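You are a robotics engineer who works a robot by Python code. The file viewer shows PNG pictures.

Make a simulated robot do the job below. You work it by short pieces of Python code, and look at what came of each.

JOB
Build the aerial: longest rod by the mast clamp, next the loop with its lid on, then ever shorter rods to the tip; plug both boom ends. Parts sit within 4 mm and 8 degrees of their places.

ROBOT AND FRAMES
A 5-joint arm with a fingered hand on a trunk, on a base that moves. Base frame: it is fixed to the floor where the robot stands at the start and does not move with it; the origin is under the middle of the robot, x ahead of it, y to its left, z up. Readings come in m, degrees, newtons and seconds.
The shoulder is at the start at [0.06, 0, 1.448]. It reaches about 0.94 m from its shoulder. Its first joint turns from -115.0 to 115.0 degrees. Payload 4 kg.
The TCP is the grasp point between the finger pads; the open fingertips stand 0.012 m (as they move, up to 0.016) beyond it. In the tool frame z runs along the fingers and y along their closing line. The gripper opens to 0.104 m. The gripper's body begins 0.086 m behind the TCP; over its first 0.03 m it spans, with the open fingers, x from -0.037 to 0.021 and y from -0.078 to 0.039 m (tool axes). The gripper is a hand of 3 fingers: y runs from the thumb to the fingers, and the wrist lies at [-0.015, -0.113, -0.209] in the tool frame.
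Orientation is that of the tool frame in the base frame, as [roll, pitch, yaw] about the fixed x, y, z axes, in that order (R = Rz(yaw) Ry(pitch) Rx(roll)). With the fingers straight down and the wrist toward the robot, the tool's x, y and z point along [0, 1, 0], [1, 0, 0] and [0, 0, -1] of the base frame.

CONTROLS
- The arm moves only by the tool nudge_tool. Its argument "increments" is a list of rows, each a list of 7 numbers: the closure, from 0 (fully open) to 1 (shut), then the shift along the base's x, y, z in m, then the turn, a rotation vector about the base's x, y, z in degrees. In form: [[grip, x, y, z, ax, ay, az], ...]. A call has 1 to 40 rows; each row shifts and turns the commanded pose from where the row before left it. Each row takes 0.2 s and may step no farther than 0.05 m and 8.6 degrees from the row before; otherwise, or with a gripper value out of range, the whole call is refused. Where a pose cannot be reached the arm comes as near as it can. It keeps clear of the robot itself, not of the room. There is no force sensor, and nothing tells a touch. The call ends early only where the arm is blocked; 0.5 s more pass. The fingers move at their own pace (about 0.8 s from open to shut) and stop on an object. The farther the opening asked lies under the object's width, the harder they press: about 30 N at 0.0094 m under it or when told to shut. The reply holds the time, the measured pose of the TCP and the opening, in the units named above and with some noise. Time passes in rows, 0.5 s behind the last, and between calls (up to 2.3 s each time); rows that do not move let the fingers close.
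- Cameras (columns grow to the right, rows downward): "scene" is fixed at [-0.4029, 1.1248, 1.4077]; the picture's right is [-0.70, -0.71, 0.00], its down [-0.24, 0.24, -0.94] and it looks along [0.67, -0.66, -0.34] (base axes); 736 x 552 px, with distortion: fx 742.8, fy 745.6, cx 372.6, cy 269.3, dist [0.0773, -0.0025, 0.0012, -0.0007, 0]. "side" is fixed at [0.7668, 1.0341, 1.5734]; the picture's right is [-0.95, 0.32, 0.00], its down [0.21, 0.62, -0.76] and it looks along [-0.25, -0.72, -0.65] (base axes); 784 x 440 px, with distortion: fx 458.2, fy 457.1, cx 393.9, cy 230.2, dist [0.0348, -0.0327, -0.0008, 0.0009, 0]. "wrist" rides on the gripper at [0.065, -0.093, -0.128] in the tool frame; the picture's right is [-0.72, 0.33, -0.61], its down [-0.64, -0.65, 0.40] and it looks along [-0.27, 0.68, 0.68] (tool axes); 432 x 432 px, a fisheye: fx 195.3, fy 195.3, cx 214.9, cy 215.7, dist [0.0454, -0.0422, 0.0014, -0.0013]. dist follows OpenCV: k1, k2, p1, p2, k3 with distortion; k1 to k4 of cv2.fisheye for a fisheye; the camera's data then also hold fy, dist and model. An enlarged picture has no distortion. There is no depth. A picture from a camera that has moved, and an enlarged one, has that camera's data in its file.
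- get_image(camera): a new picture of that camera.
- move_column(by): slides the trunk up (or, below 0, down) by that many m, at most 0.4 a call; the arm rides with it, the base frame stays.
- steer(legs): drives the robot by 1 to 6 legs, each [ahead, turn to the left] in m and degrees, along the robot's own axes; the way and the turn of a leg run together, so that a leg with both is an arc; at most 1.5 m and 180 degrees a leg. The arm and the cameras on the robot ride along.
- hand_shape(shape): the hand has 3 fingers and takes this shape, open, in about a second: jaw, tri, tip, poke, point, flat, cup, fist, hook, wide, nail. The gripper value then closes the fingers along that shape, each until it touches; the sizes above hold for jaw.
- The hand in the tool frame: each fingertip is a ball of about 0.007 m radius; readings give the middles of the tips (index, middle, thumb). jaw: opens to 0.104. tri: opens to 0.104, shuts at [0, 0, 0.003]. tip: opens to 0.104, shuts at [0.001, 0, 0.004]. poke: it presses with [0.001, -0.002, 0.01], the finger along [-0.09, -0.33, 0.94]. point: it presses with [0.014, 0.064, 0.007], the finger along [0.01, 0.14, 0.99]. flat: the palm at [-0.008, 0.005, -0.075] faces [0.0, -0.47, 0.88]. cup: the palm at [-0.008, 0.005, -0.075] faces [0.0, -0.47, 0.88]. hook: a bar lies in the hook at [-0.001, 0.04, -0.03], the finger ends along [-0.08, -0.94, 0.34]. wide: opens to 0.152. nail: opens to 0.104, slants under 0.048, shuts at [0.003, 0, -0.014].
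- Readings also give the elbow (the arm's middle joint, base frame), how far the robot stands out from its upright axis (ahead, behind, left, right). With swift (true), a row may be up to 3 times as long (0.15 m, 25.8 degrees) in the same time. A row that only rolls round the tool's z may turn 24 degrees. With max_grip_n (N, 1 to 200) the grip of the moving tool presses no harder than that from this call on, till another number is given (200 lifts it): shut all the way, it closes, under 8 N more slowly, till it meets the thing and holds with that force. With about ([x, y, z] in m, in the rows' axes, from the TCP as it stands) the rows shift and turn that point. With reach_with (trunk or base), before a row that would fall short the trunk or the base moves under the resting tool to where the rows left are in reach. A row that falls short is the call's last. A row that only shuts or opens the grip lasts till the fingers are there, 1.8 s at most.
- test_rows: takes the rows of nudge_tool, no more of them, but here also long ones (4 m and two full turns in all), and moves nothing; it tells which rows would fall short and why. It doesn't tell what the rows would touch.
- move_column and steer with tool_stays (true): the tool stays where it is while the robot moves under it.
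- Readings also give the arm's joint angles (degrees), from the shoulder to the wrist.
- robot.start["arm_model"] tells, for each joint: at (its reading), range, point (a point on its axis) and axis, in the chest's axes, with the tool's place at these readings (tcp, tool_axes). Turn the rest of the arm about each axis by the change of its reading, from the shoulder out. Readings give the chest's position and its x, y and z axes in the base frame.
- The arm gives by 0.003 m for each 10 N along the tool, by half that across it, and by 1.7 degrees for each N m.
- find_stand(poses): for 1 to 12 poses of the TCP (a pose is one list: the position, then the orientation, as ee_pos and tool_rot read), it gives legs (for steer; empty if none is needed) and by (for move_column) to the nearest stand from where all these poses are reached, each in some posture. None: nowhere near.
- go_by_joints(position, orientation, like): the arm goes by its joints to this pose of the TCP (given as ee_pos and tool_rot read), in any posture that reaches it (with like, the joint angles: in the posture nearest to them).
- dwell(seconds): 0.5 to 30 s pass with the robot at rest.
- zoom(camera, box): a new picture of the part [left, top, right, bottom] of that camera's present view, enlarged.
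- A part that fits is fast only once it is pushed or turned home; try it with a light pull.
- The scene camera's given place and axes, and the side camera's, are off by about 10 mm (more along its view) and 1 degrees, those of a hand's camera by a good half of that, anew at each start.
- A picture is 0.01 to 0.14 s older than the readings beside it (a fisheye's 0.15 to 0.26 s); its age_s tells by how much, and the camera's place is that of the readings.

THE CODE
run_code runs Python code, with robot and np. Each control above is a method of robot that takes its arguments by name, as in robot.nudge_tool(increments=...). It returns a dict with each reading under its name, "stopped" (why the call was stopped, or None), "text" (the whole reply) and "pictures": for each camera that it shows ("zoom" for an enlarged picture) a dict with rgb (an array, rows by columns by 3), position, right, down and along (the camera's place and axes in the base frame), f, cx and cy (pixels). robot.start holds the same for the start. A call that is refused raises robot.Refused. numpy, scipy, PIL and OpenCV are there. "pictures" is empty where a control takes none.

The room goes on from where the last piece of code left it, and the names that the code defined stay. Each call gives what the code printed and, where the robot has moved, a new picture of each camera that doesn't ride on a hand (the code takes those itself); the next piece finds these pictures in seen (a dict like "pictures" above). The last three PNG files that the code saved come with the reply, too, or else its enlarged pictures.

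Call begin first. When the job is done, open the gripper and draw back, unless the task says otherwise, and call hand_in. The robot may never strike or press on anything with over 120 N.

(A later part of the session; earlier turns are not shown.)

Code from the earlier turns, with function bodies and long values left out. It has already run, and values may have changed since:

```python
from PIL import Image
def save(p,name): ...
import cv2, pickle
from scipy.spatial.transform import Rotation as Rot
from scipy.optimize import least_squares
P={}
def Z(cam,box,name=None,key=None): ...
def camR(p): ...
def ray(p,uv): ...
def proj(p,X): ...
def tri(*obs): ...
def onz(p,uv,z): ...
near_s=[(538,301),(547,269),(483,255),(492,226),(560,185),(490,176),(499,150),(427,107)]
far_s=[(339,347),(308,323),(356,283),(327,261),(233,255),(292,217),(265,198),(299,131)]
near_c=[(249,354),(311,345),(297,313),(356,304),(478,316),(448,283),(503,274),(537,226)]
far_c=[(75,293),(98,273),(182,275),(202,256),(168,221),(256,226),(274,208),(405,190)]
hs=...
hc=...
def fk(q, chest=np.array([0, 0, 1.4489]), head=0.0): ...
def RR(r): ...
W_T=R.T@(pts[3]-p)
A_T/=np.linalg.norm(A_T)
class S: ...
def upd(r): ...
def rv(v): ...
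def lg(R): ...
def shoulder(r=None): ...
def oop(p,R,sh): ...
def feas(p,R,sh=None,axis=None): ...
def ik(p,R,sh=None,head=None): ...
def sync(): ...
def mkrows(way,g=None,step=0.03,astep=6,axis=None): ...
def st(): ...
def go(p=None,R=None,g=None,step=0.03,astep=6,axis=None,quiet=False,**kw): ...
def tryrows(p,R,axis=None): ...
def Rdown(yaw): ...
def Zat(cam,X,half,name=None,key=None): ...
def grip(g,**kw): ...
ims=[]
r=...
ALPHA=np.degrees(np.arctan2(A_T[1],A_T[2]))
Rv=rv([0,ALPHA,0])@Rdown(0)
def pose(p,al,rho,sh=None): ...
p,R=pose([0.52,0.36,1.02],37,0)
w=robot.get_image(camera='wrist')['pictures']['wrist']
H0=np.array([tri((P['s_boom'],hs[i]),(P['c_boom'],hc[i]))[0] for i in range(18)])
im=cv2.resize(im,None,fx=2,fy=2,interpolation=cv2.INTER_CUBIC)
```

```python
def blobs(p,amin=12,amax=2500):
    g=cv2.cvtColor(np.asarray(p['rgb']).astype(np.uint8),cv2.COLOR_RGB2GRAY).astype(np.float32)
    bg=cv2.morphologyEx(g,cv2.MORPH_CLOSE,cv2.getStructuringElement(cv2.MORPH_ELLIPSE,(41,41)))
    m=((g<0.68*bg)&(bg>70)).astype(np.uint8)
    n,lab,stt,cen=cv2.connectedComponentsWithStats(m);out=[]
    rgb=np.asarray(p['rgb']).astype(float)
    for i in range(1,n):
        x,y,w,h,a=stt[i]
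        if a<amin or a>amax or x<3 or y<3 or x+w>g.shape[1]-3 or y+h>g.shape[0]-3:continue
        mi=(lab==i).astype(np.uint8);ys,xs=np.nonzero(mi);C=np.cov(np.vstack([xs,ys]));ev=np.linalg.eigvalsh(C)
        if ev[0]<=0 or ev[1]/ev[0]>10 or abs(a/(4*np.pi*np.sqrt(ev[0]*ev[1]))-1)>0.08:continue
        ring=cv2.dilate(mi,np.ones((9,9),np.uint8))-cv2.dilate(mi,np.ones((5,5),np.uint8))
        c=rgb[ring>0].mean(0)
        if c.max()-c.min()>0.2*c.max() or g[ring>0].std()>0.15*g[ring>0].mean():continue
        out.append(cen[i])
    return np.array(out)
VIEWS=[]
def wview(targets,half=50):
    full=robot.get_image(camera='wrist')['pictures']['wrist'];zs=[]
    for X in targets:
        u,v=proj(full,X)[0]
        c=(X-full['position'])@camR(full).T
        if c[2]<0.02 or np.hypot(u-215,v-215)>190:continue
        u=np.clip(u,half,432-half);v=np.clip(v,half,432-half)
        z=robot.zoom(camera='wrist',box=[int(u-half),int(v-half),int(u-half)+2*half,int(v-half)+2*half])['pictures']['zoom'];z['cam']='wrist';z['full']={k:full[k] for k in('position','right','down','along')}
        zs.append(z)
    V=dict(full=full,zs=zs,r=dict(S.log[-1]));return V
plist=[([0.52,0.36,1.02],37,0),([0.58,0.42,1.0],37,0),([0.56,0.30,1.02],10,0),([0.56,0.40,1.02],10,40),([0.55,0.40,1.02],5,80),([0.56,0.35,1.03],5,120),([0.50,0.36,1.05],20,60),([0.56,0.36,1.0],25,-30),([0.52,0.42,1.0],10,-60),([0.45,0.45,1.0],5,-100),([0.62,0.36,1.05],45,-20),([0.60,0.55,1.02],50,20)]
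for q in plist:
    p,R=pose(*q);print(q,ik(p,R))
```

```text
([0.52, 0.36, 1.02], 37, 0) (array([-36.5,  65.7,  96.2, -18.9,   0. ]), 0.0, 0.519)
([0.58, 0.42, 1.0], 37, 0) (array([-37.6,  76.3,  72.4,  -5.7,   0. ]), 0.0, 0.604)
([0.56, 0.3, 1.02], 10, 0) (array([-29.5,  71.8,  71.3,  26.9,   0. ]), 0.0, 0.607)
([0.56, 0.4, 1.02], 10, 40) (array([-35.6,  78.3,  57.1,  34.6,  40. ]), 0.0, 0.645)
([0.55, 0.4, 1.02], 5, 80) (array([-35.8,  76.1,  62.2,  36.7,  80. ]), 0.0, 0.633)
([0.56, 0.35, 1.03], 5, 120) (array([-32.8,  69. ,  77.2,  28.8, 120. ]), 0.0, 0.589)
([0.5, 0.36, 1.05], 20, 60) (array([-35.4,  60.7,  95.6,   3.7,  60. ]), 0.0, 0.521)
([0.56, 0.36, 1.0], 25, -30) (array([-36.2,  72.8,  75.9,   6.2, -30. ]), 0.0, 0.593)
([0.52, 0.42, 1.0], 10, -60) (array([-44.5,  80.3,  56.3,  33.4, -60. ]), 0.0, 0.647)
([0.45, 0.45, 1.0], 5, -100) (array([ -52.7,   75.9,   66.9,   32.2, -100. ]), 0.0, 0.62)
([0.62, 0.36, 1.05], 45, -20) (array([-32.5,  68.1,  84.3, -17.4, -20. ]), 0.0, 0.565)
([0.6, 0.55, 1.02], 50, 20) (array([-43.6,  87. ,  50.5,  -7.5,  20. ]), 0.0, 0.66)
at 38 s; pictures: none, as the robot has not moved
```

```python
grip(0.7)
for q in plist:
    p,R=pose(*q);r=go(p,R,quiet=True)
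    if r.get('stopped'):break
    upd(robot.dwell(seconds=0.5))
    V=wview([H0[2],H0[8],H0[12],H0[16]]);VIEWS.append(V)
    print(q,[len(blobs(z)) for z in V['zs']],(1000*(np.array(S.r['ee_pos'])-S.p)).round(1),lg(RR(S.r)@S.R.T).round(2))
tiles=[]
for V in VIEWS:
    im=np.array(V['full']['rgb']).copy()
    for z in V['zs']:
        for b in blobs(z):
            o,d=ray(z,b);u=proj(V['full'],o+d)[0];cv2.circle(im,(int(round(u[0])),int(round(u[1]))),1,(0,255,0),-1)
    for u in proj(V['full'],H0): cv2.circle(im,(int(u[0]),int(u[1])),1,(255,0,0),-1)
    tiles.append(im)
Image.fromarray(np.vstack([np.hstack(tiles[i:i+3]) for i in (0,3)])).save('t1.png')
Image.fromarray(np.vstack([np.hstack(tiles[i:i+3]) for i in (6,9)])).save('t2.png')
```

```text
([0.52, 0.36, 1.02], 37, 0) [6, 8, 6, 4] [-0.3  0.2 -0.5] [ 0.   -0.    0.08]
([0.58, 0.42, 1.0], 37, 0) [5, 6, 8] [-1.7  1.9  0. ] [ 0.1   0.2  -0.19]
([0.56, 0.3, 1.02], 10, 0) [9, 6, 4] [0.5 1.2 0.7] [-0.05  0.09 -0.13]
([0.56, 0.4, 1.02], 10, 40) [7, 8, 5, 4] [0.  0.2 0.2] [-0.1  0.1 -0.1]
([0.55, 0.4, 1.02], 5, 80) [10, 7, 4, 0] [-1.3  0.1  0.3] [0.03 0.07 0.13]
([0.56, 0.35, 1.03], 5, 120) [8, 9, 5, 1] [-0.3  1.3 -0.5] [0.09 0.03 0.07]
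([0.5, 0.36, 1.05], 20, 60) [0, 8, 5, 1] [0.1 1.4 0.6] [ 0.03 -0.1  -0.15]
([0.56, 0.36, 1.0], 25, -30) [6, 6, 6, 4] [-0.7  2.   1. ] [ 0.01 -0.01 -0.  ]
([0.52, 0.42, 1.0], 10, -60) [6, 8, 6, 4] [-1.9  2.   1.1] [-0.17  0.11  0.04]
([0.45, 0.45, 1.0], 5, -100) [2, 4, 6, 7] [-0.9  0.9  0.5] [-0.12  0.03 -0.13]
([0.62, 0.36, 1.05], 45, -20) [6, 8, 8] [-2.6  0.8  0.5] [-0.02  0.29 -0.02]
([0.6, 0.55, 1.02], 50, 20) [7, 12] [-4.3  0.6  1.2] [-0.11  0.2  -0.02]
at 72 s; pictures: scene, side, t1.png, t2.png
```

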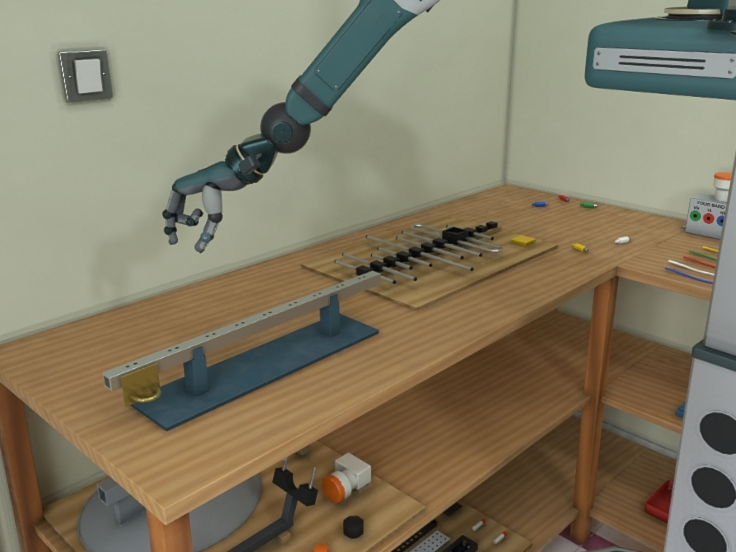

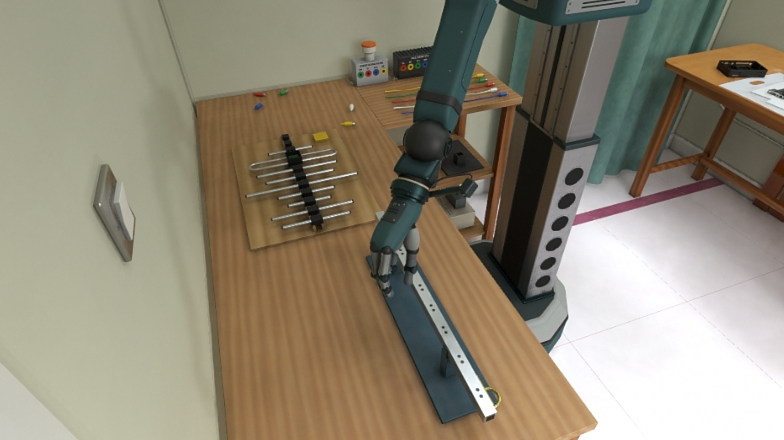

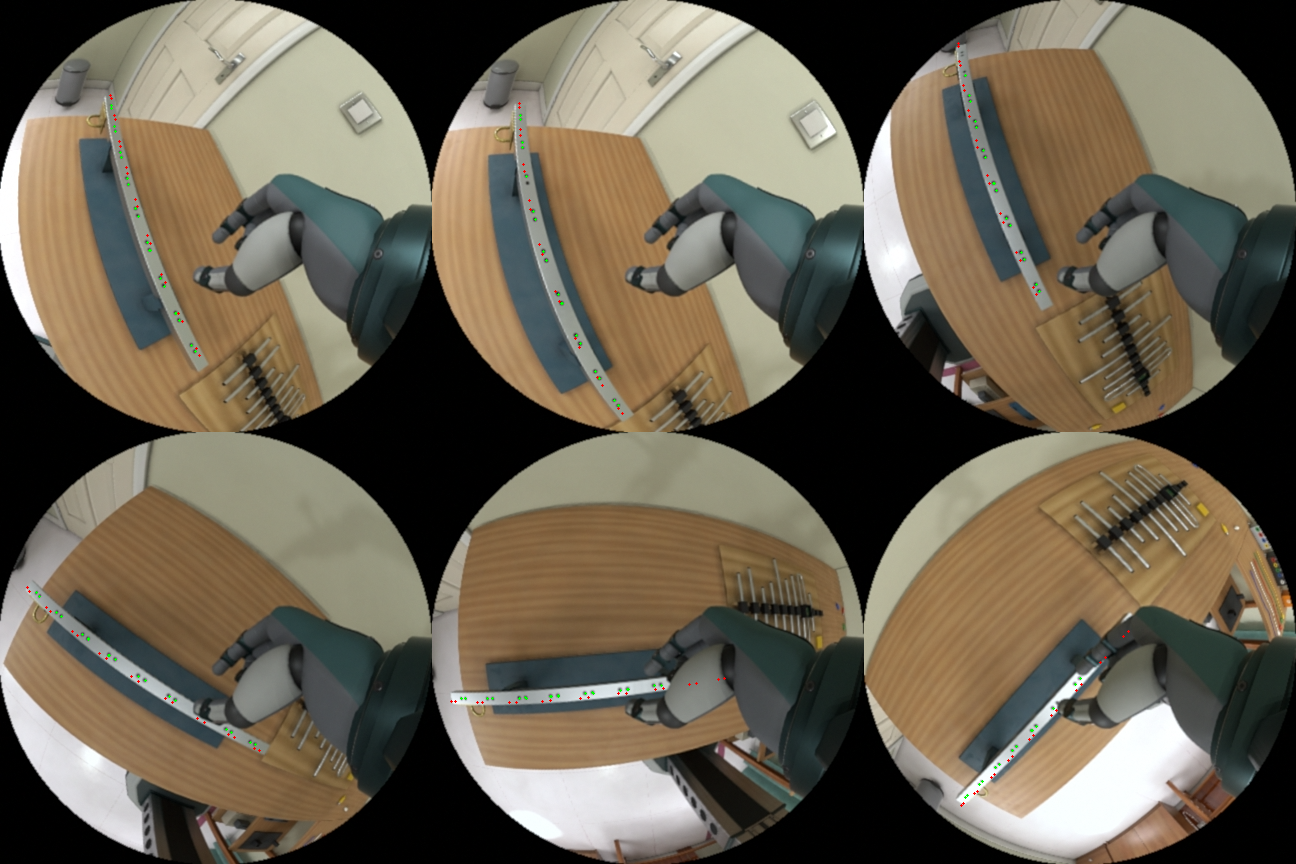

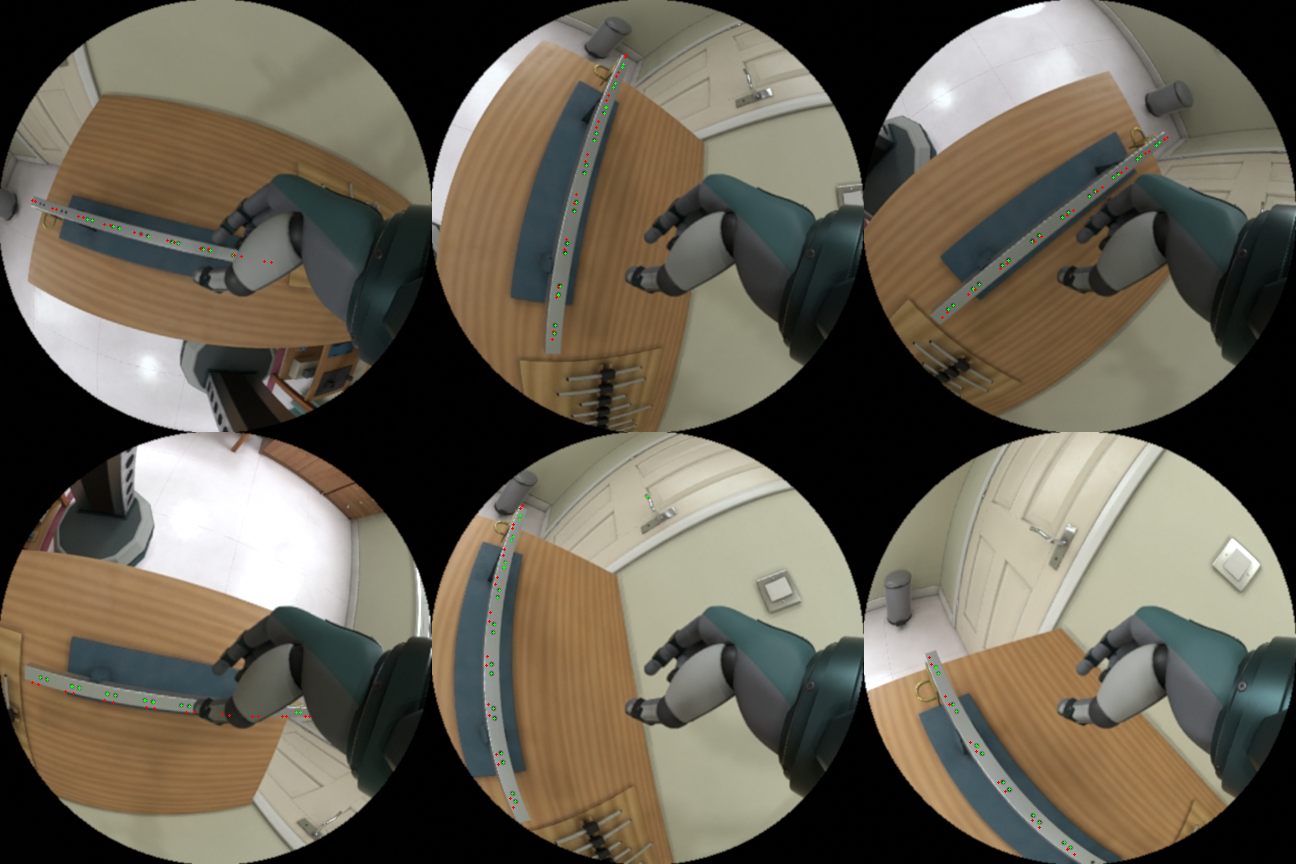

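```python
for V in VIEWS:
    for z in V['zs']: z['b']=blobs(z)
HE=np.zeros(6)
def corr(p,he=None,extra=None):
    # returns corrected copy of a wrist picture
    he=HE if he is None else he
    F=p.get('full',p);Rf=camR(F).T
    D=Rf@rv(he[3:])@Rf.T;pos=np.array(p['position'])+Rf@he[:3]
    if extra is not None: D=rv(extra[3:])@D;pos=pos+extra[:3]
    M=camR(p)@D.T;q=dict(p);q.update(position=pos,right=M[0],down=M[1],along=M[2]);return q
obs=[]
Hc=(H0[0::2]+H0[1::2])/2
for vi,V in enumerate(VIEWS):
    for z in V['zs']:
        if len(z['b'])<2:continue
        X=np.array([onz(z,b,0.90) for b in z['b']])
        for i in range(len(X)):
            for j in range(len(X)):
                d=X[i]-X[j]
                if 0.009<d[1]<0.015 and abs(d[0])<0.003:
                    c=(X[i]+X[j])/2;k=np.argmin(np.linalg.norm(Hc[:,:2]-c[:2],axis=1))
                    if np.linalg.norm(Hc[k,:2]-c[:2])<0.024: obs+=[(vi,z,2*k,z['b'][i]),(vi,z,2*k+1,z['b'][j])]
print(len(obs))
def BA(obs,x0,nv):
    groups={}
    for vi,z,k,b in obs: groups.setdefault(id(z),[vi,z,[],[]]);groups[id(z)][2].append(k);groups[id(z)][3].append(b)
    def f(x):
        he=x[:6];H=x[6:60].reshape(18,3);ex=x[60:].reshape(nv,6);res=[]
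        for vi,z,ks,bs in groups.values(): res.append((proj(corr(z,he,ex[vi]),H[ks])-np.array(bs)).ravel()/0.5)
        res.append((ex[:,:3]/0.0005).ravel());res.append((ex[:,3:]/0.1).ravel())
        return np.concatenate(res)
    sc=np.r_[[1e-3]*3,[.1]*3,[1e-3]*54,([1e-3]*3+[.1]*3)*nv]
    s=least_squares(f,x0,x_scale=sc,loss='soft_l1',max_nfev=25);return s
x0=np.r_[HE,H0.ravel(),np.zeros(6*len(VIEWS))]
s=BA(obs,x0,len(VIEWS));print(s.x[:6]);print(s.x[6:60].reshape(18,3));print(s.x[60:].reshape(-1,6)*[1e3,1e3,1e3,1,1,1]);print(np.percentile(abs(s.fun)*0.5,[50,90,99,100]))
```

```text
236
[-0.0008 -0.0035 -0.0122 -0.3055  0.2409 -0.3747]
[[0.5142 0.7071 0.8973]
 [0.5145 0.6953 0.8972]
 [0.5153 0.6411 0.8971]
 [0.5156 0.6293 0.897 ]
 [0.5165 0.5769 0.8969]
 [0.5167 0.5651 0.8969]
 [0.5175 0.5224 0.8969]
 [0.5177 0.5106 0.8968]
 [0.5184 0.4678 0.8968]
 [0.5186 0.456  0.8968]
 [0.5194 0.4132 0.8967]
 [0.5196 0.4013 0.8967]
 [0.5203 0.3585 0.8966]
 [0.5206 0.3465 0.8965]
 [0.5213 0.3036 0.8965]
 [0.5215 0.2917 0.8964]
 [0.5221 0.2488 0.8965]
 [0.5224 0.2368 0.8965]]
[[ 0.3593  0.2989  0.2532  0.0563 -0.1235 -0.1217]
 [ 0.7357  0.2672 -0.3229  0.0203 -0.0829 -0.0387]
 [-0.4919  0.1265 -0.3764  0.0228  0.2247 -0.0032]
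 [-0.4874 -0.2761 -0.4253 -0.113   0.1267 -0.0338]
 [-0.5602 -0.3834 -0.2773 -0.1073 -0.005   0.0115]
 [ 0.1109  1.295   1.0261 -0.1521  0.0377 -0.0108]
 [ 0.2325  0.3139 -1.5277  0.0086 -0.0425 -0.0089]
 [-0.774   0.1348  0.0703  0.0061  0.094   0.0337]
 [-0.1464 -1.3217  0.7281 -0.0677  0.0078 -0.0608]
 [ 0.5153 -0.0439  0.2796  0.0978 -0.1775  0.0756]
 [ 0.1618  0.0162  2.0128  0.0759 -0.0515  0.1302]
 [ 0.697  -0.1487  0.1624  0.0142  0.0518  0.1046]]
[0.1116 0.3034 1.2212 2.9166]
at 72 s; pictures: none, as the robot has not moved
```

```python
HE=s.x[:6].copy();HOLES=s.x[6:60].reshape(18,3).copy();OBS=obs
def wz(X,half=50,name=None,scale=2,key=None):
    full=robot.get_image(camera='wrist')['pictures']['wrist']
    u,v=proj(corr(full),np.array(X,float))[0];u=np.clip(u,half,432-half);v=np.clip(v,half,432-half)
    z=robot.zoom(camera='wrist',box=[int(u-half),int(v-half),int(u-half)+2*half,int(v-half)+2*half])['pictures']['zoom'];z['cam']='wrist';z['full']={k:full[k] for k in('position','right','down','along')};z['r']=dict(S.log[-1])
    z['rgb']=cv2.resize(np.asarray(z['rgb']).astype(np.uint8),None,fx=scale,fy=scale,interpolation=cv2.INTER_CUBIC);z['f']*=scale;z['cx']=(z['cx']+.5)*scale-.5;z['cy']=(z['cy']+.5)*scale-.5
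    P[key or name]=z
    if name: save(z,name+'.png')
    return z
go(*pose([0.55,0.3,1.05],37,0),quiet=True)
go(*pose([0.62,-0.08,0.96],25,0))
upd(robot.dwell(seconds=0.5))
wz([0.66,0.06,0.83],60,'b1');wz([0.66,-0.05,0.83],36,'b2')
save(robot.get_image(camera='wrist')['pictures']['wrist'],'w.png')
```

```text
t 78.0 pos [0.6161, -0.0798, 0.9591] err mm [-3.9  0.2 -0.9] rot err [0.1 0.5 0. ] gap 0.0304 q [9.7, 73.6, 0.0, 85.9, 0.0, -4.0, 0.0] base [-0.0007, -0.0007, -0.0] chest z 1.4485
at 79 s; pictures: scene, side, b1.png, b2.png, w.png
```

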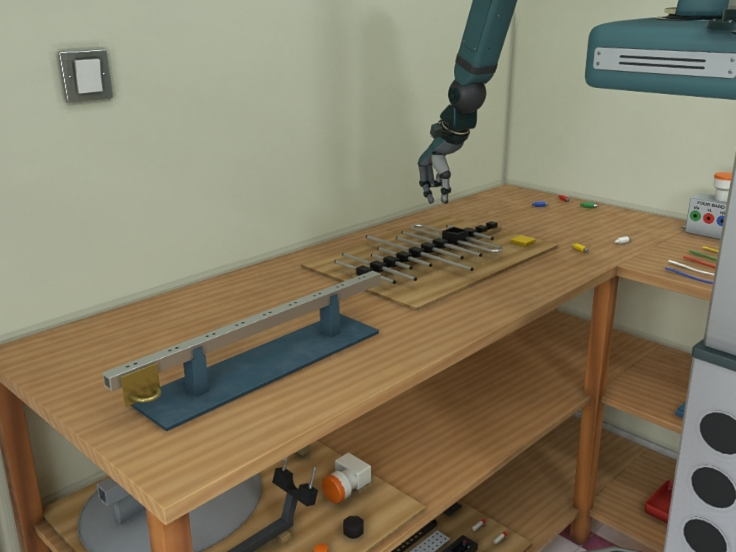

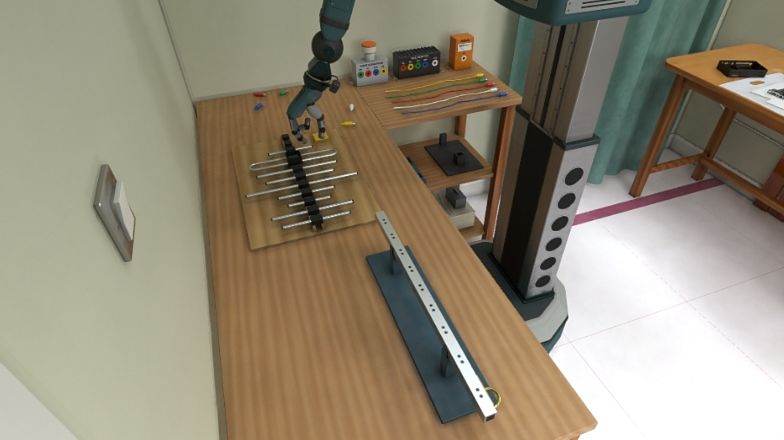

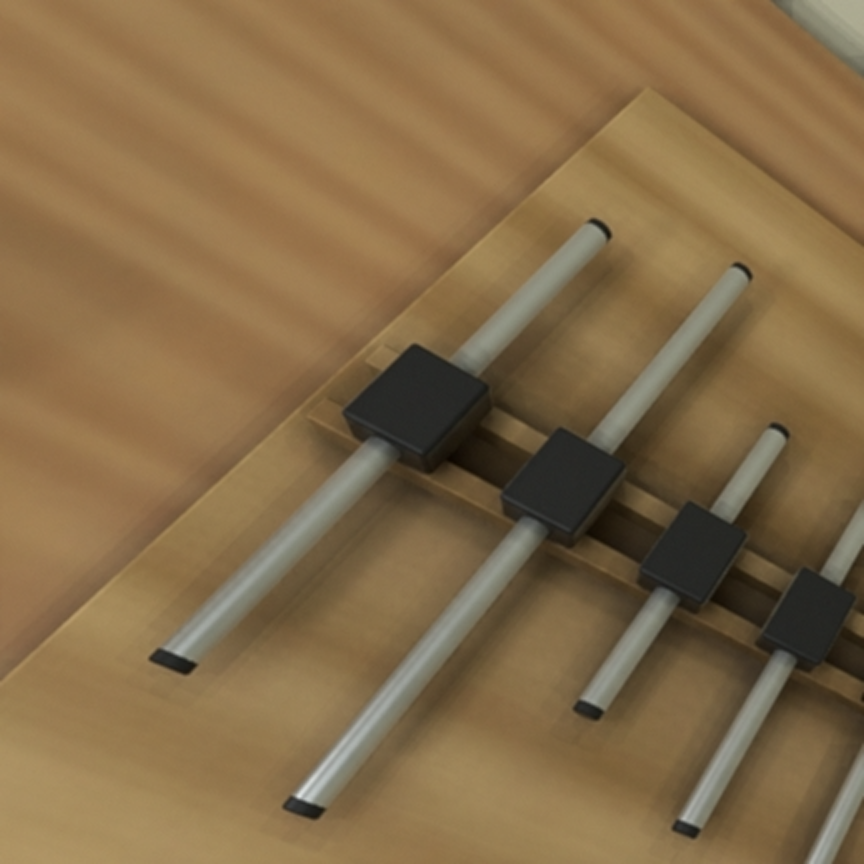

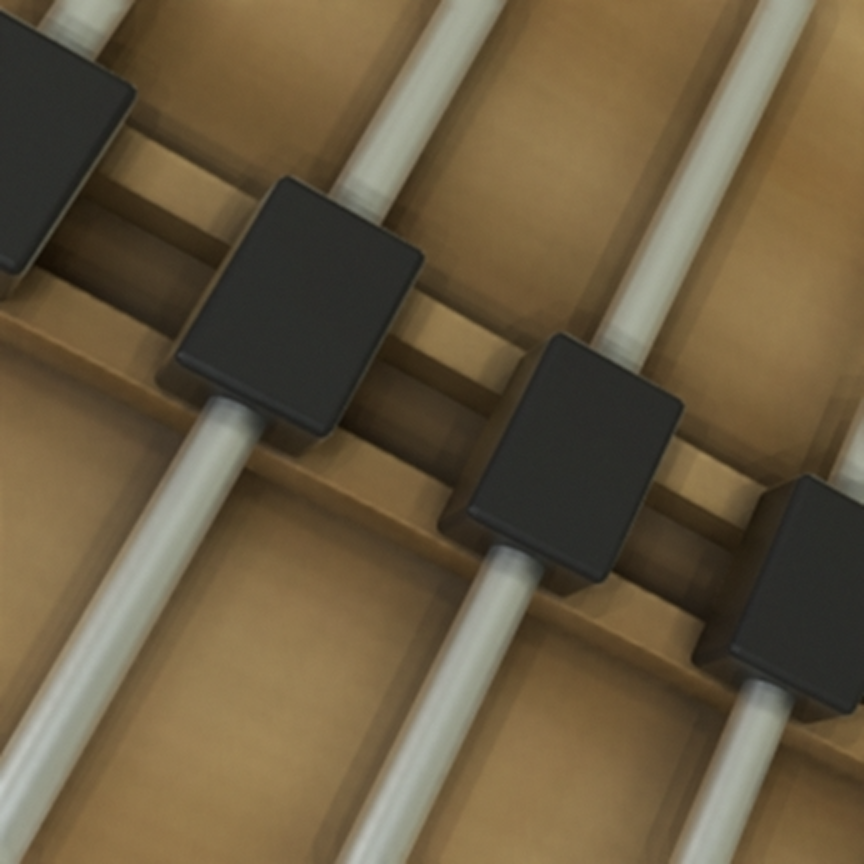

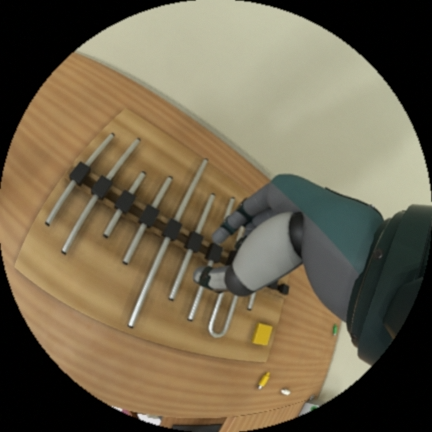

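```python
BV=[]
def boardview(tag,ys=(0.09,0.0,-0.08,-0.17,-0.26,-0.33),half=45,x=0.66):
    out=[]
    full=robot.get_image(camera='wrist')['pictures']['wrist']
    for y in ys:
        X=np.array([x,y,0.83]);u,v=proj(corr(full),X)[0]
        if np.hypot(u-215,v-215)>185:continue
        z=wz(X,half,key=f'{tag}_{y}');z['tag']=tag;z['y']=y;out.append(z)
    BV.extend(out);return out
boardview('A')
pl=[([0.66,-0.16,0.96],15,0),([0.64,-0.30,0.95],20,0),([0.58,-0.33,0.95],37,-20),([0.66,-0.15,0.97],15,70),([0.62,0.05,0.97],30,70),([0.70,-0.05,0.97],10,-70),([0.70,-0.25,0.97],20,-70)]
for i,q in enumerate(pl):
    p,R=pose(*q);print(q,ik(p,R))
```

```text
([0.66, -0.16, 0.96], 15, 0) (array([16.3, 83.8, 57.1, 24.1,  0. ]), 0.0, 0.645)
([0.64, -0.3, 0.95], 20, 0) (array([28.7, 88.3, 49.7, 22. ,  0. ]), 0.0, 0.661)
([0.58, -0.33, 0.95], 37, -20) (array([ 32.6,  78.9,  79.6, -15.5, -20. ]), 0.0, 0.581)
([0.66, -0.15, 0.97], 15, 70) (array([17.6, 78.2, 70.8, 16. , 70. ]), 0.0, 0.609)
([0.62, 0.05, 0.97], 30, 70) (array([ -1.2,  72.9,  95.8, -18.7,  70. ]), 0.0, 0.521)
([0.7, -0.05, 0.97], 10, -70) (array([  1.9,  88.7,  43.9,  37.4, -70. ]), 0.0, 0.672)
([0.7, -0.25, 0.97], 20, -70) (array([ 19. ,  91.1,  39.9,  29. , -70. ]), 0.0, 0.678)
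at 79 s; pictures: 169_zoom.png, 171_zoom.png, 173_zoom.png
```

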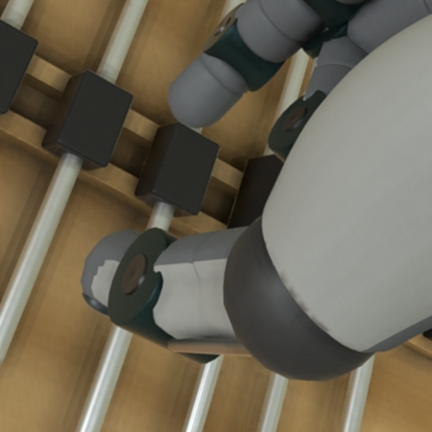

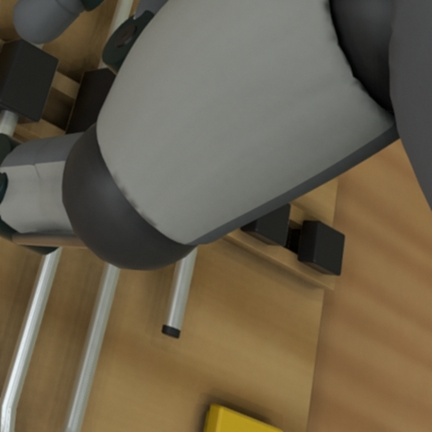

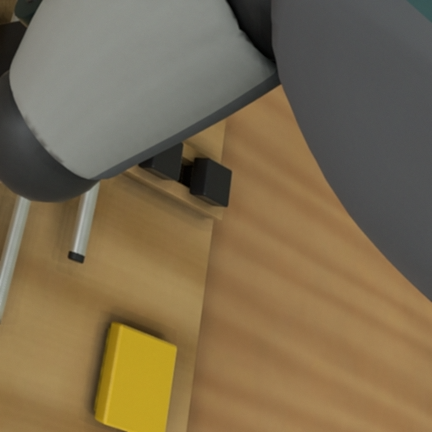

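```python
for i,q in enumerate(pl):
    r=go(*pose(*q),quiet=True)
    if r.get('stopped'):break
    upd(robot.dwell(seconds=0.5));boardview('BCDEFGH'[i])
    if i==1: wz([0.662,-0.325,0.83],36,'p1');wz([0.66,-0.2,0.83],45,'p3')
    if i==2: wz([0.662,-0.325,0.83],36,'p2')
st()
```

```text
t 98.4 pos [0.6976, -0.2479, 0.9711] err mm [-2.4  2.1  1.1] rot err [0.1 0.1 0.3] gap 0.0304 q [18.9, 89.9, 0.0, 42.3, 0.0, 27.9, -70.1] base [-0.0007, -0.0007, -0.0] chest z 1.4471
at 98 s; pictures: scene, side, p1.png, p3.png, p2.png
```

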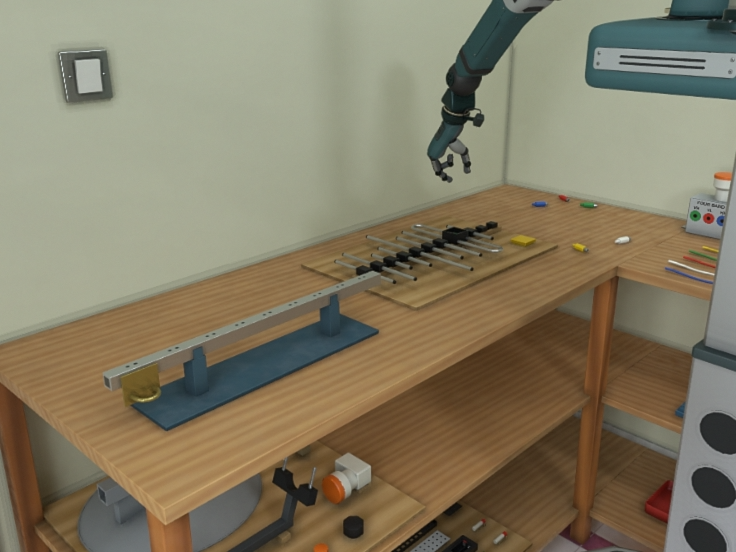

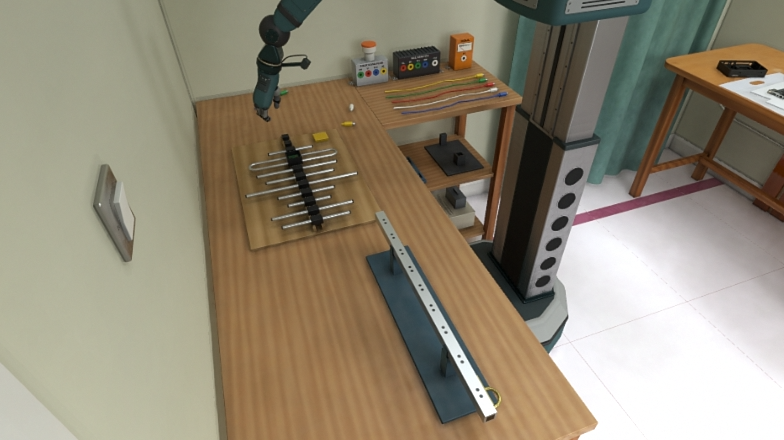

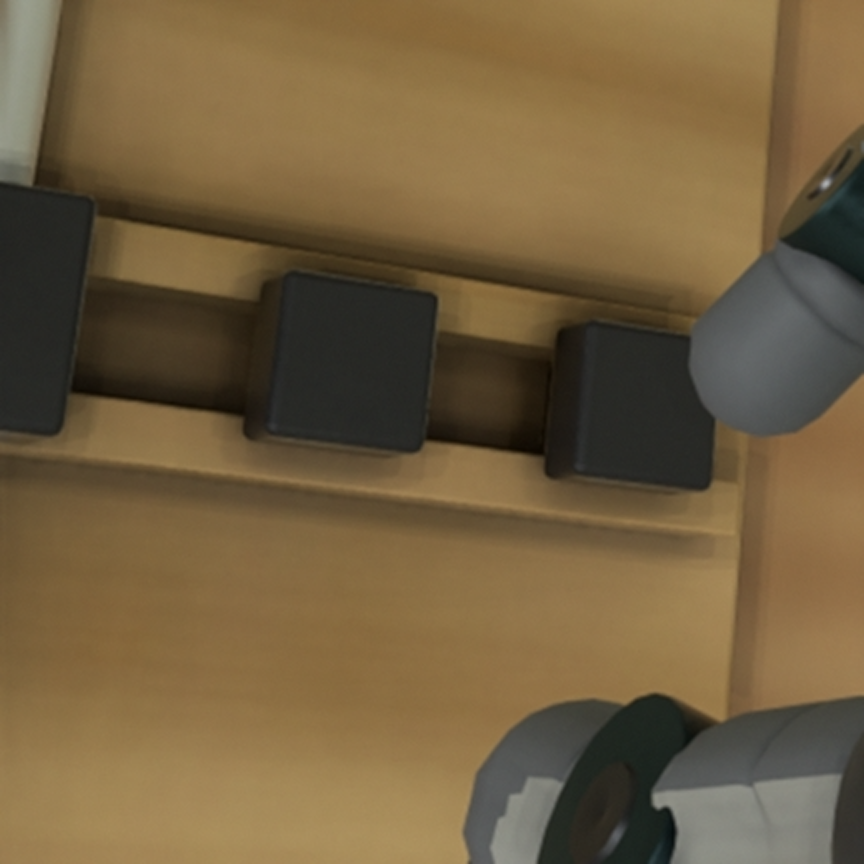

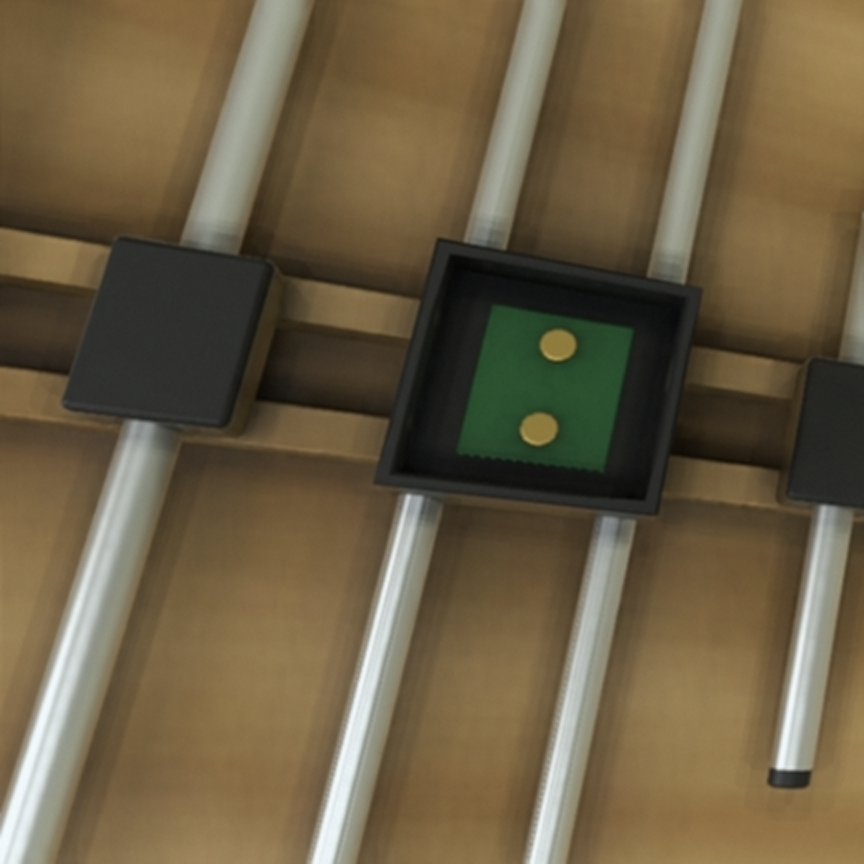

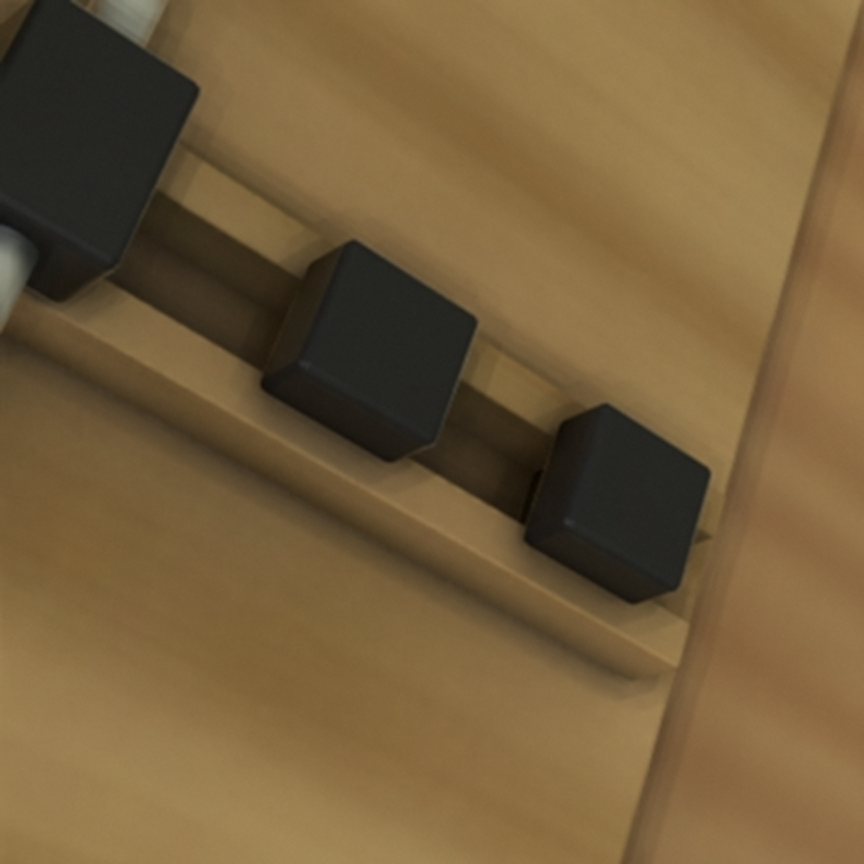

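```python
from scipy.ndimage import map_coordinates
from scipy.spatial import ConvexHull
def C(p): return corr(p) if (p.get('cam')=='wrist' or p.get('model')=='fisheye') else corrf(p)
FIX={'scene':np.zeros(6),'side':np.zeros(6)}
def corrf(p,d=None):
    d=FIX[p['cam']] if d is None else d
    M=camR(p)@rv(d[3:]).T;q=dict(p);q.update(position=np.array(p['position'])+d[:3],right=M[0],down=M[1],along=M[2]);return q
SG=np.array([[i,j,k] for i in(-1,1) for j in(-1,1) for k in(-1,1)],float)
def boxc(dims): return SG*np.array(dims)/2
def silh(pc,c,R,dims,ns=7):
    # silhouette samples: returns unit-box coords, outward normals in image
    u=proj(pc,c+boxc(dims)@R.T);h=ConvexHull(u).vertices;out=[];nn=[];cen=u.mean(0)
    for a,b in zip(h,np.roll(h,-1)):
        d=u[b]-u[a];L=np.linalg.norm(d)
        if L<8:continue
        n=np.array([d[1],-d[0]])/L
        if n@(u[a]-cen)<0:n=-n
        k=int(np.clip(L/10,2,14))
        for t in np.linspace(0.2,0.8,k): out.append(SG[a]*(1-t)+SG[b]*t);nn.append(n)
    return np.array(out),np.array(nn)
def lum(p):
    if 'L' not in p:
        a=np.asarray(p['rgb']).astype(np.float32);p['L']=cv2.GaussianBlur(a.max(2),(0,0),1.0)
    return p['L']
def edges(p,u,n,rng,dark=75,minstep=22,sign=1,img=None):
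    L=lum(p) if img is None else img;t=np.arange(-rng-4,rng+4.01,0.5);pts=u[:,None,:]+t[None,:,None]*n[:,None,:]
    v=map_coordinates(L,[pts[...,1],pts[...,0]],order=1,cval=np.nan);res=[];ok=[]
    for r in v:
        g=(r[12:]-r[:-12])*sign;ins=r[:-12];tt=t[6:-6]
        sc=np.where(np.isfinite(g)&((ins<dark) if sign>0 else True),g,-1)
        sc2=sc*np.exp(-0.5*(tt/(rng*1.0))**2)
        i=np.argmax(sc2)
        if sc[i]<minstep or i==0 or i==len(sc)-1: ok.append(False);res.append(0);continue
        lo,hi=max(i-4,0),min(i+5,len(sc));w=np.clip(sc[lo:hi]-0.7*sc[i],0,None);res.append((w@tt[lo:hi])/w.sum());ok.append(True)
    return u+np.array(res)[:,None]*n,np.array(ok)
def fitbox(pics,x0,model,rngs=(30,15,8,5,4),prior=None,**kw):
    x=np.array(x0,float);pcs=[C(p) for p in pics]
    for rng in rngs:
        c,R,dims=model(x);data=[]
        for p,pc in zip(pics,pcs):
            uc=proj(pc,c)[0];H,W=p['rgb'].shape[:2]
            if not(0<uc[0]<W and 0<uc[1]<H) or (c-pc['position'])@pc['along']<0:continue
            s_,n=silh(pc,c,R,dims)
            if len(s_)==0:continue
            u=proj(pc,c+(s_*dims/2)@R.T);e,ok=edges(p,u,n,rng,**kw)
            if ok.mean()>0.4:data.append((pc,s_[ok],n[ok],e[ok]))
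        def f(x):
            c,R,dims=model(x);r=[((proj(pc,c+(s_*dims/2)@R.T)-e)*n).sum(1) for pc,s_,n,e in data]
            if prior is not None:r.append(prior(x))
            return np.concatenate(r)
        s=least_squares(f,x,loss='cauchy',f_scale=max(rng/4,1.0),x_scale='jac');x=s.x
    return x,len(data),float(np.median(abs(s.fun))),len(s.fun)
def drawbox(im,pc,c,R,dims,col=(0,255,0)):
    u=proj(pc,c+boxc(dims)@R.T)
    for a in range(8):
        for b in range(a+1,8):
            if (SG[a]!=SG[b]).sum()==1: cv2.line(im,tuple(np.round(u[a]*8).astype(int)),tuple(np.round(u[b]*8).astype(int)),col,1,cv2.LINE_AA,3)
X1,e=tri((C(P['p1']),(352,362)),(C(P['p2']),(387,343)));print(X1,e)
for k,uv in [('b1',(415,401)),('b1',(563,481)),('b1',(694,551)),('b1',(808,615)),('b2',(575,460)),('p3',(170,332))]:
    print(onz(C(P[k]),uv,X1[2]+0.003))
print(onz(C(P['p3']),(540,378),X1[2]+0.012))
```

```text
[ 0.667  -0.3083  0.8328] 9.794157006307045e-05
[0.6595 0.1041 0.8358]
[0.6606 0.062  0.8358]
[0.662  0.02   0.8358]
[ 0.6623 -0.0217  0.8358]
[ 0.6627 -0.0646  0.8358]
[ 0.6646 -0.1482  0.8358]
[ 0.6659 -0.203   0.8448]
at 98 s; pictures: none, as the robot has not moved
```

```python
def mbox(x): return np.array([x[0],x[1],x[2]-x[6]/2]),rv([0,0,x[3]]),np.array(x[4:7])
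init={0:[0.6595,0.104],1:[0.6606,0.062],2:[0.662,0.02],3:[0.6623,-0.022],4:[0.6627,-0.0646],5:[0.6637,-0.1065],6:[0.6646,-0.148],7:[0.667,-0.259]}
pics=BV+[P[k] for k in('b1','b2','p1','p2','p3')]
FIT={}
for k,xy in init.items():
    FIT[k],*o=fitbox(pics,[*xy,0.8358,1.5,0.030,0.024,0.016],mbox,rngs=(20,10,6,4));print(k,FIT[k],o)
FIT['loop'],*o=fitbox(pics,[0.666,-0.203,0.845,1.5,0.04,0.044,0.024],mbox,rngs=(25,15,10,6,4));print('loop',FIT['loop'],o)
FIT['p0'],*o=fitbox(pics,[0.667,-0.3083,0.833,1.5,0.021,0.021,0.012],mbox,rngs=(20,10,6,4));print('p0',FIT['p0'],o)
FIT['p1'],*o=fitbox(pics,[0.668,-0.352,0.833,1.5,0.021,0.021,0.012],mbox,rngs=(25,15,10,6,4));print('p1',FIT['p1'],o)
def overlay(p,name,fits=None):
    im=np.array(p['rgb']).copy()
    for k,x in (fits or FIT).items():
        c,R,d=mbox(x)
        if (c-C(p)['position'])@C(p)['along']>0.02 and np.abs(proj(C(p),c)).max()<3000: drawbox(im,C(p),c,R,d)
    Image.fromarray(im).save(name+'.png')
overlay(P['p2'],'o1');overlay(P['p3'],'o2');overlay(P['b1'],'o3')
```

```text
0 [0.6604 0.1033 0.8359 1.6455 0.03   0.0225 0.014 ] [8, 0.9327769779200794, 232]
1 [0.6612 0.0615 0.8367 2.6701 0.0294 0.0212 0.0162] [8, 0.8542794660113664, 177]
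2 [0.6622 0.0197 0.8368 1.2355 0.0285 0.0211 0.0184] [9, 0.6077265684227786, 186]
3 [ 0.6623 -0.0228  0.8376  1.0694  0.0293  0.0205  0.0156] [12, 0.7387250936041784, 318]
4 [ 0.6629 -0.0647  0.8386  1.141   0.0288  0.0204  0.017 ] [8, 0.7131170336460212, 189]
5 [ 0.664  -0.1072  0.8379  2.1226  0.0288  0.0214  0.0161] [11, 0.9178418369398619, 314]
6 [ 0.6645 -0.1486  0.8382  1.5136  0.0293  0.0206  0.0048] [14, 0.8353985667784319, 350]
7 [ 0.6669 -0.2609  0.8375  1.2355  0.0285  0.021   0.0159] [13, 0.931264266174199, 308]
loop [ 0.6665 -0.2047  0.8482  1.0644  0.0422  0.0442  0.0278] [13, 0.805890700881634, 457]
p0 [ 0.6673 -0.3087  0.8338  0.9753  0.0207  0.0208  0.0116] [18, 1.1910212500410156, 419]
p1 [ 0.6681 -0.3528  0.8337  0.8188  0.0208  0.0208  0.0115] [15, 1.3075467745925926, 385]
at 98 s; pictures: o1.png, o2.png, o3.png
```

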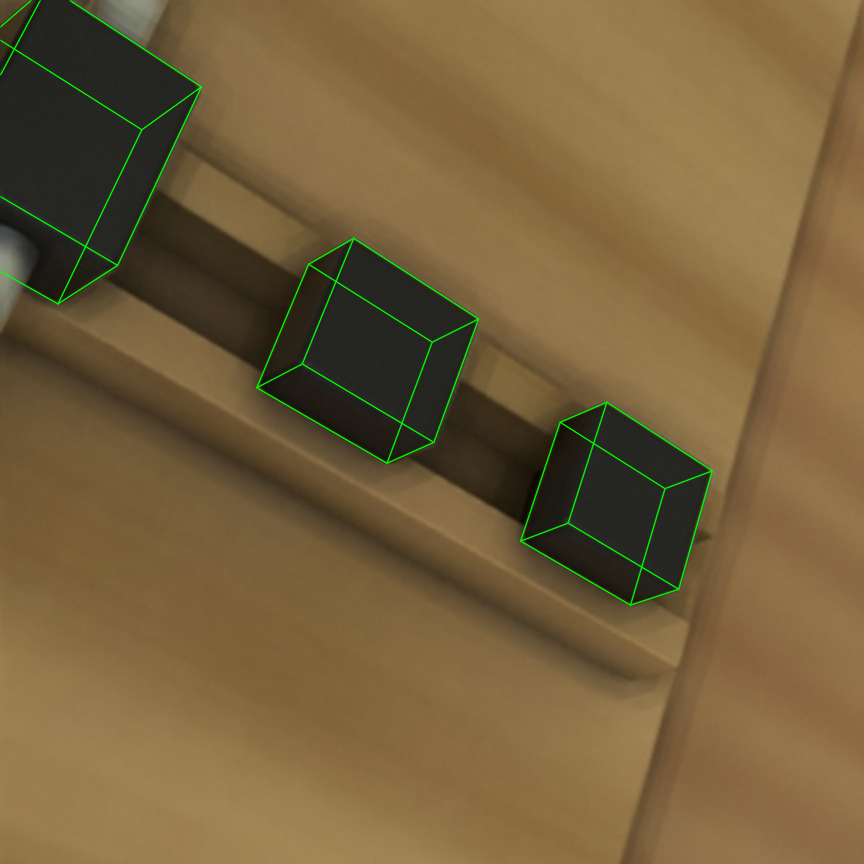

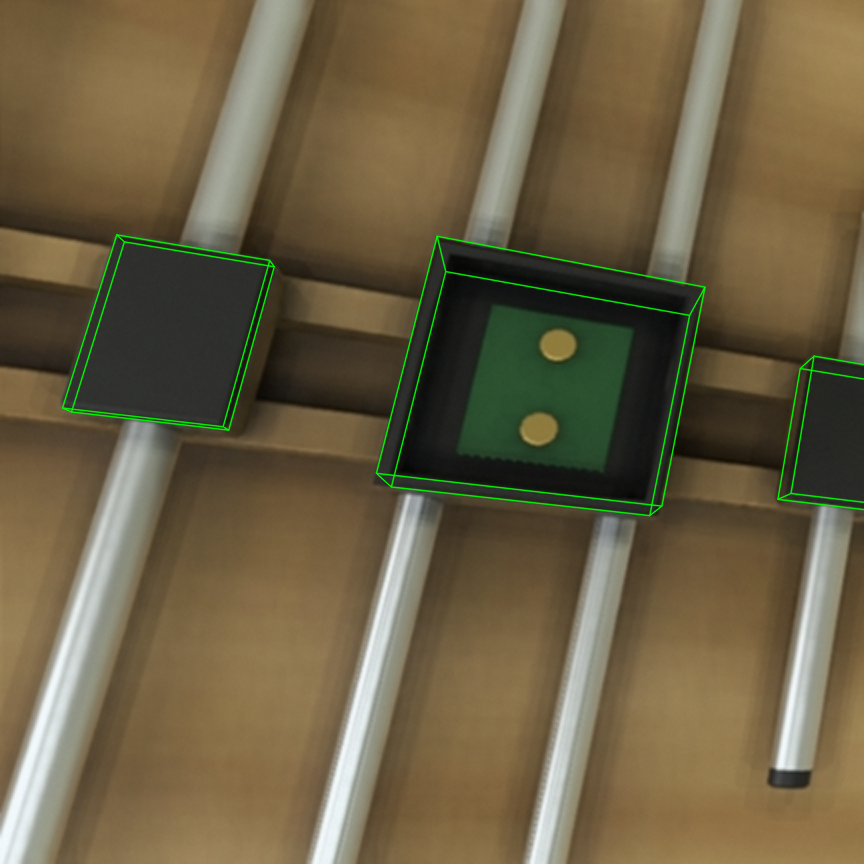

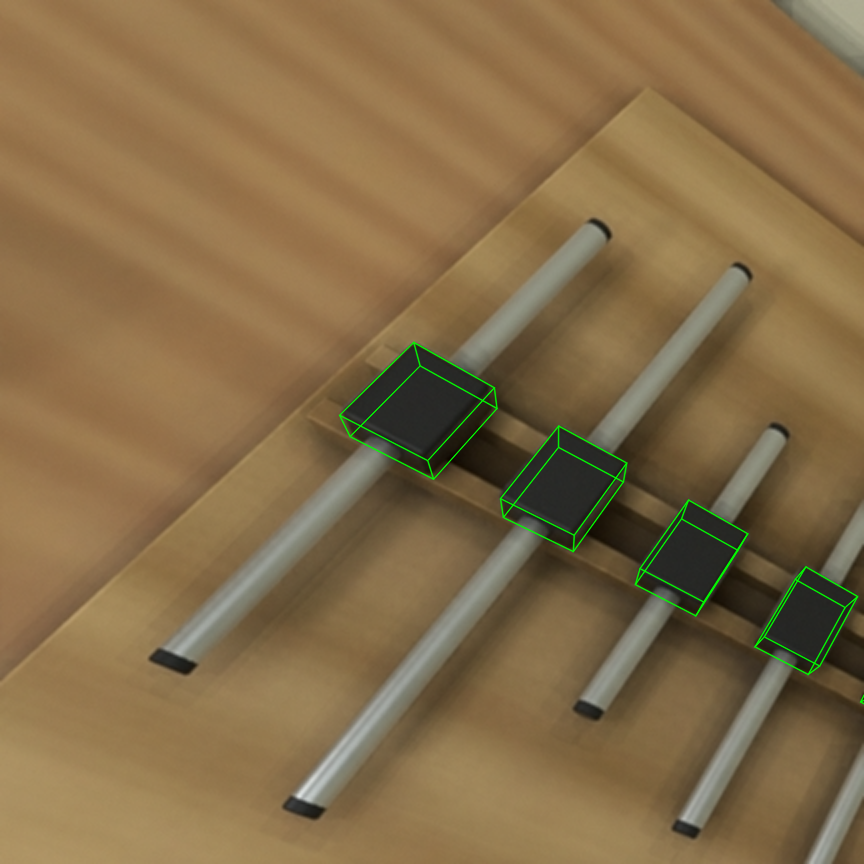

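```python
P['s_board']['cam']='side';P['s_boom']['cam']='side';P['c_board']['cam']='scene';P['c_boom']['cam']='scene'
L0=np.array([.1737,.2134,.116,.1543,.3123,.1935,.2332,.1348])
def f(x):
    ds,dc,L,zr=x[:6],x[6:12],x[12:20],x[20];res=[]
    res.append((proj(corrf(P['s_boom'],ds),HOLES)-np.array(hs)).ravel());res.append((proj(corrf(P['c_boom'],dc),HOLES)-np.array(hc)).ravel())
    e=np.array([np.cos(np.radians(x[21])),np.sin(np.radians(x[21])),0])
    cen=np.array([[*FIT[i][:2],zr] for i in range(8)]);n=cen-L[:,None]/2*e;fa=cen+L[:,None]/2*e
    res+=[(proj(corrf(P['s_board'],ds),n)-np.array(near_s)).ravel(),(proj(corrf(P['s_board'],ds),fa)-np.array(far_s)).ravel(),(proj(corrf(P['c_board'],dc),n)-np.array(near_c)).ravel(),(proj(corrf(P['c_board'],dc),fa)-np.array(far_c)).ravel()]
    res.append(np.r_[ds[:3],dc[:3]]/0.02)
    return np.concatenate(res)
s=least_squares(f,np.r_[np.zeros(12),L0,0.83,1.0],x_scale='jac',loss='soft_l1');print(s.x,np.percentile(abs(s.fun),[50,90,100]))
FIX['side']=s.x[:6].copy();FIX['scene']=s.x[6:12].copy();LEN=s.x[12:20].copy()
sc=dict(robot.start['pictures']['scene']);sc['cam']='scene';sd=dict(robot.start['pictures']['side']);sd['cam']='side'
print('board corner',tri((C(P['s_board']),(499,55)),(C(P['c_board']),(729,246))))
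print('lid',tri((C(P['s_board']),(451,76)),(C(P['c_board']),(628,227))))
print('table corner near-left',tri((C(sd),(597,428)),(C(sc),(165,512))))
print('inner corner',tri((C(sd),(385,127)),(C(sc),(617,266))))
print('far corner',tri((C(sd),(195,102)),(C(sc),(505,185))))
for uv in [(385,127),(522,98),(474,64)]:print(onz(C(sd),uv,0.80))
for uv in [(165,512),(617,266),(0,368),(400,384)]:print(onz(C(sc),uv,0.80))
print('boom ends',tri((C(P['s_boom']),(496,399)),(C(P['c_boom']),(48,349))),tri((C(P['s_boom']),(474,406)),(C(P['c_boom']),(30,337))),tri((C(P['s_boom']),(288,29)),(C(P['c_boom']),(689,105))),tri((C(P['s_boom']),(273,33)),(C(P['c_boom']),(671,98))))
Z('side',[400,100,640,400],'z1');Z('scene',[520,240,736,552],'z2')
```

```text
[-0.0101 -0.0099 -0.0025 -0.1835 -0.9605 -0.144   0.0118 -0.0035 -0.0091  0.8549  0.4932 -0.0676  0.1749  0.2146  0.1165  0.1552  0.3138  0.1947  0.234
  0.1358  0.8332  0.8817] [0.2368 0.6042 1.2777]
board corner (array([ 0.4935, -0.3821,  0.8127]), np.float64(0.0011804905104473105))
lid (array([ 0.5591, -0.333 ,  0.8247]), np.float64(0.0004794522817611874))
table corner near-left (array([0.3199, 0.7751, 0.7972]), np.float64(0.0025872502446490316))
inner corner (array([ 0.328 , -0.3541,  0.8066]), np.float64(0.0030927098497325043))
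far corner (array([ 0.9503, -0.8073,  0.7982]), np.float64(0.0012869742750622408))
[ 0.3264 -0.3596  0.8   ]
[-0.2323 -0.3891  0.8   ]
[-0.2168 -0.7633  0.8   ]
[0.3174 0.7738 0.8   ]
[ 0.3388 -0.3787  0.8   ]
[0.8357 0.7737 0.8   ]
[0.3228 0.3518 0.8   ]
boom ends (array([0.5038, 0.7378, 0.8971]), np.float64(0.00020673184032016554)) (array([0.5242, 0.738 , 0.8976]), np.float64(0.000828787892786588)) (array([0.5122, 0.2041, 0.8965]), np.float64(0.00021026061237793995)) (array([0.5324, 0.2042, 0.8963]), np.float64(0.0008242629001429401))
at 98 s; pictures: z1.png, z2.png
```

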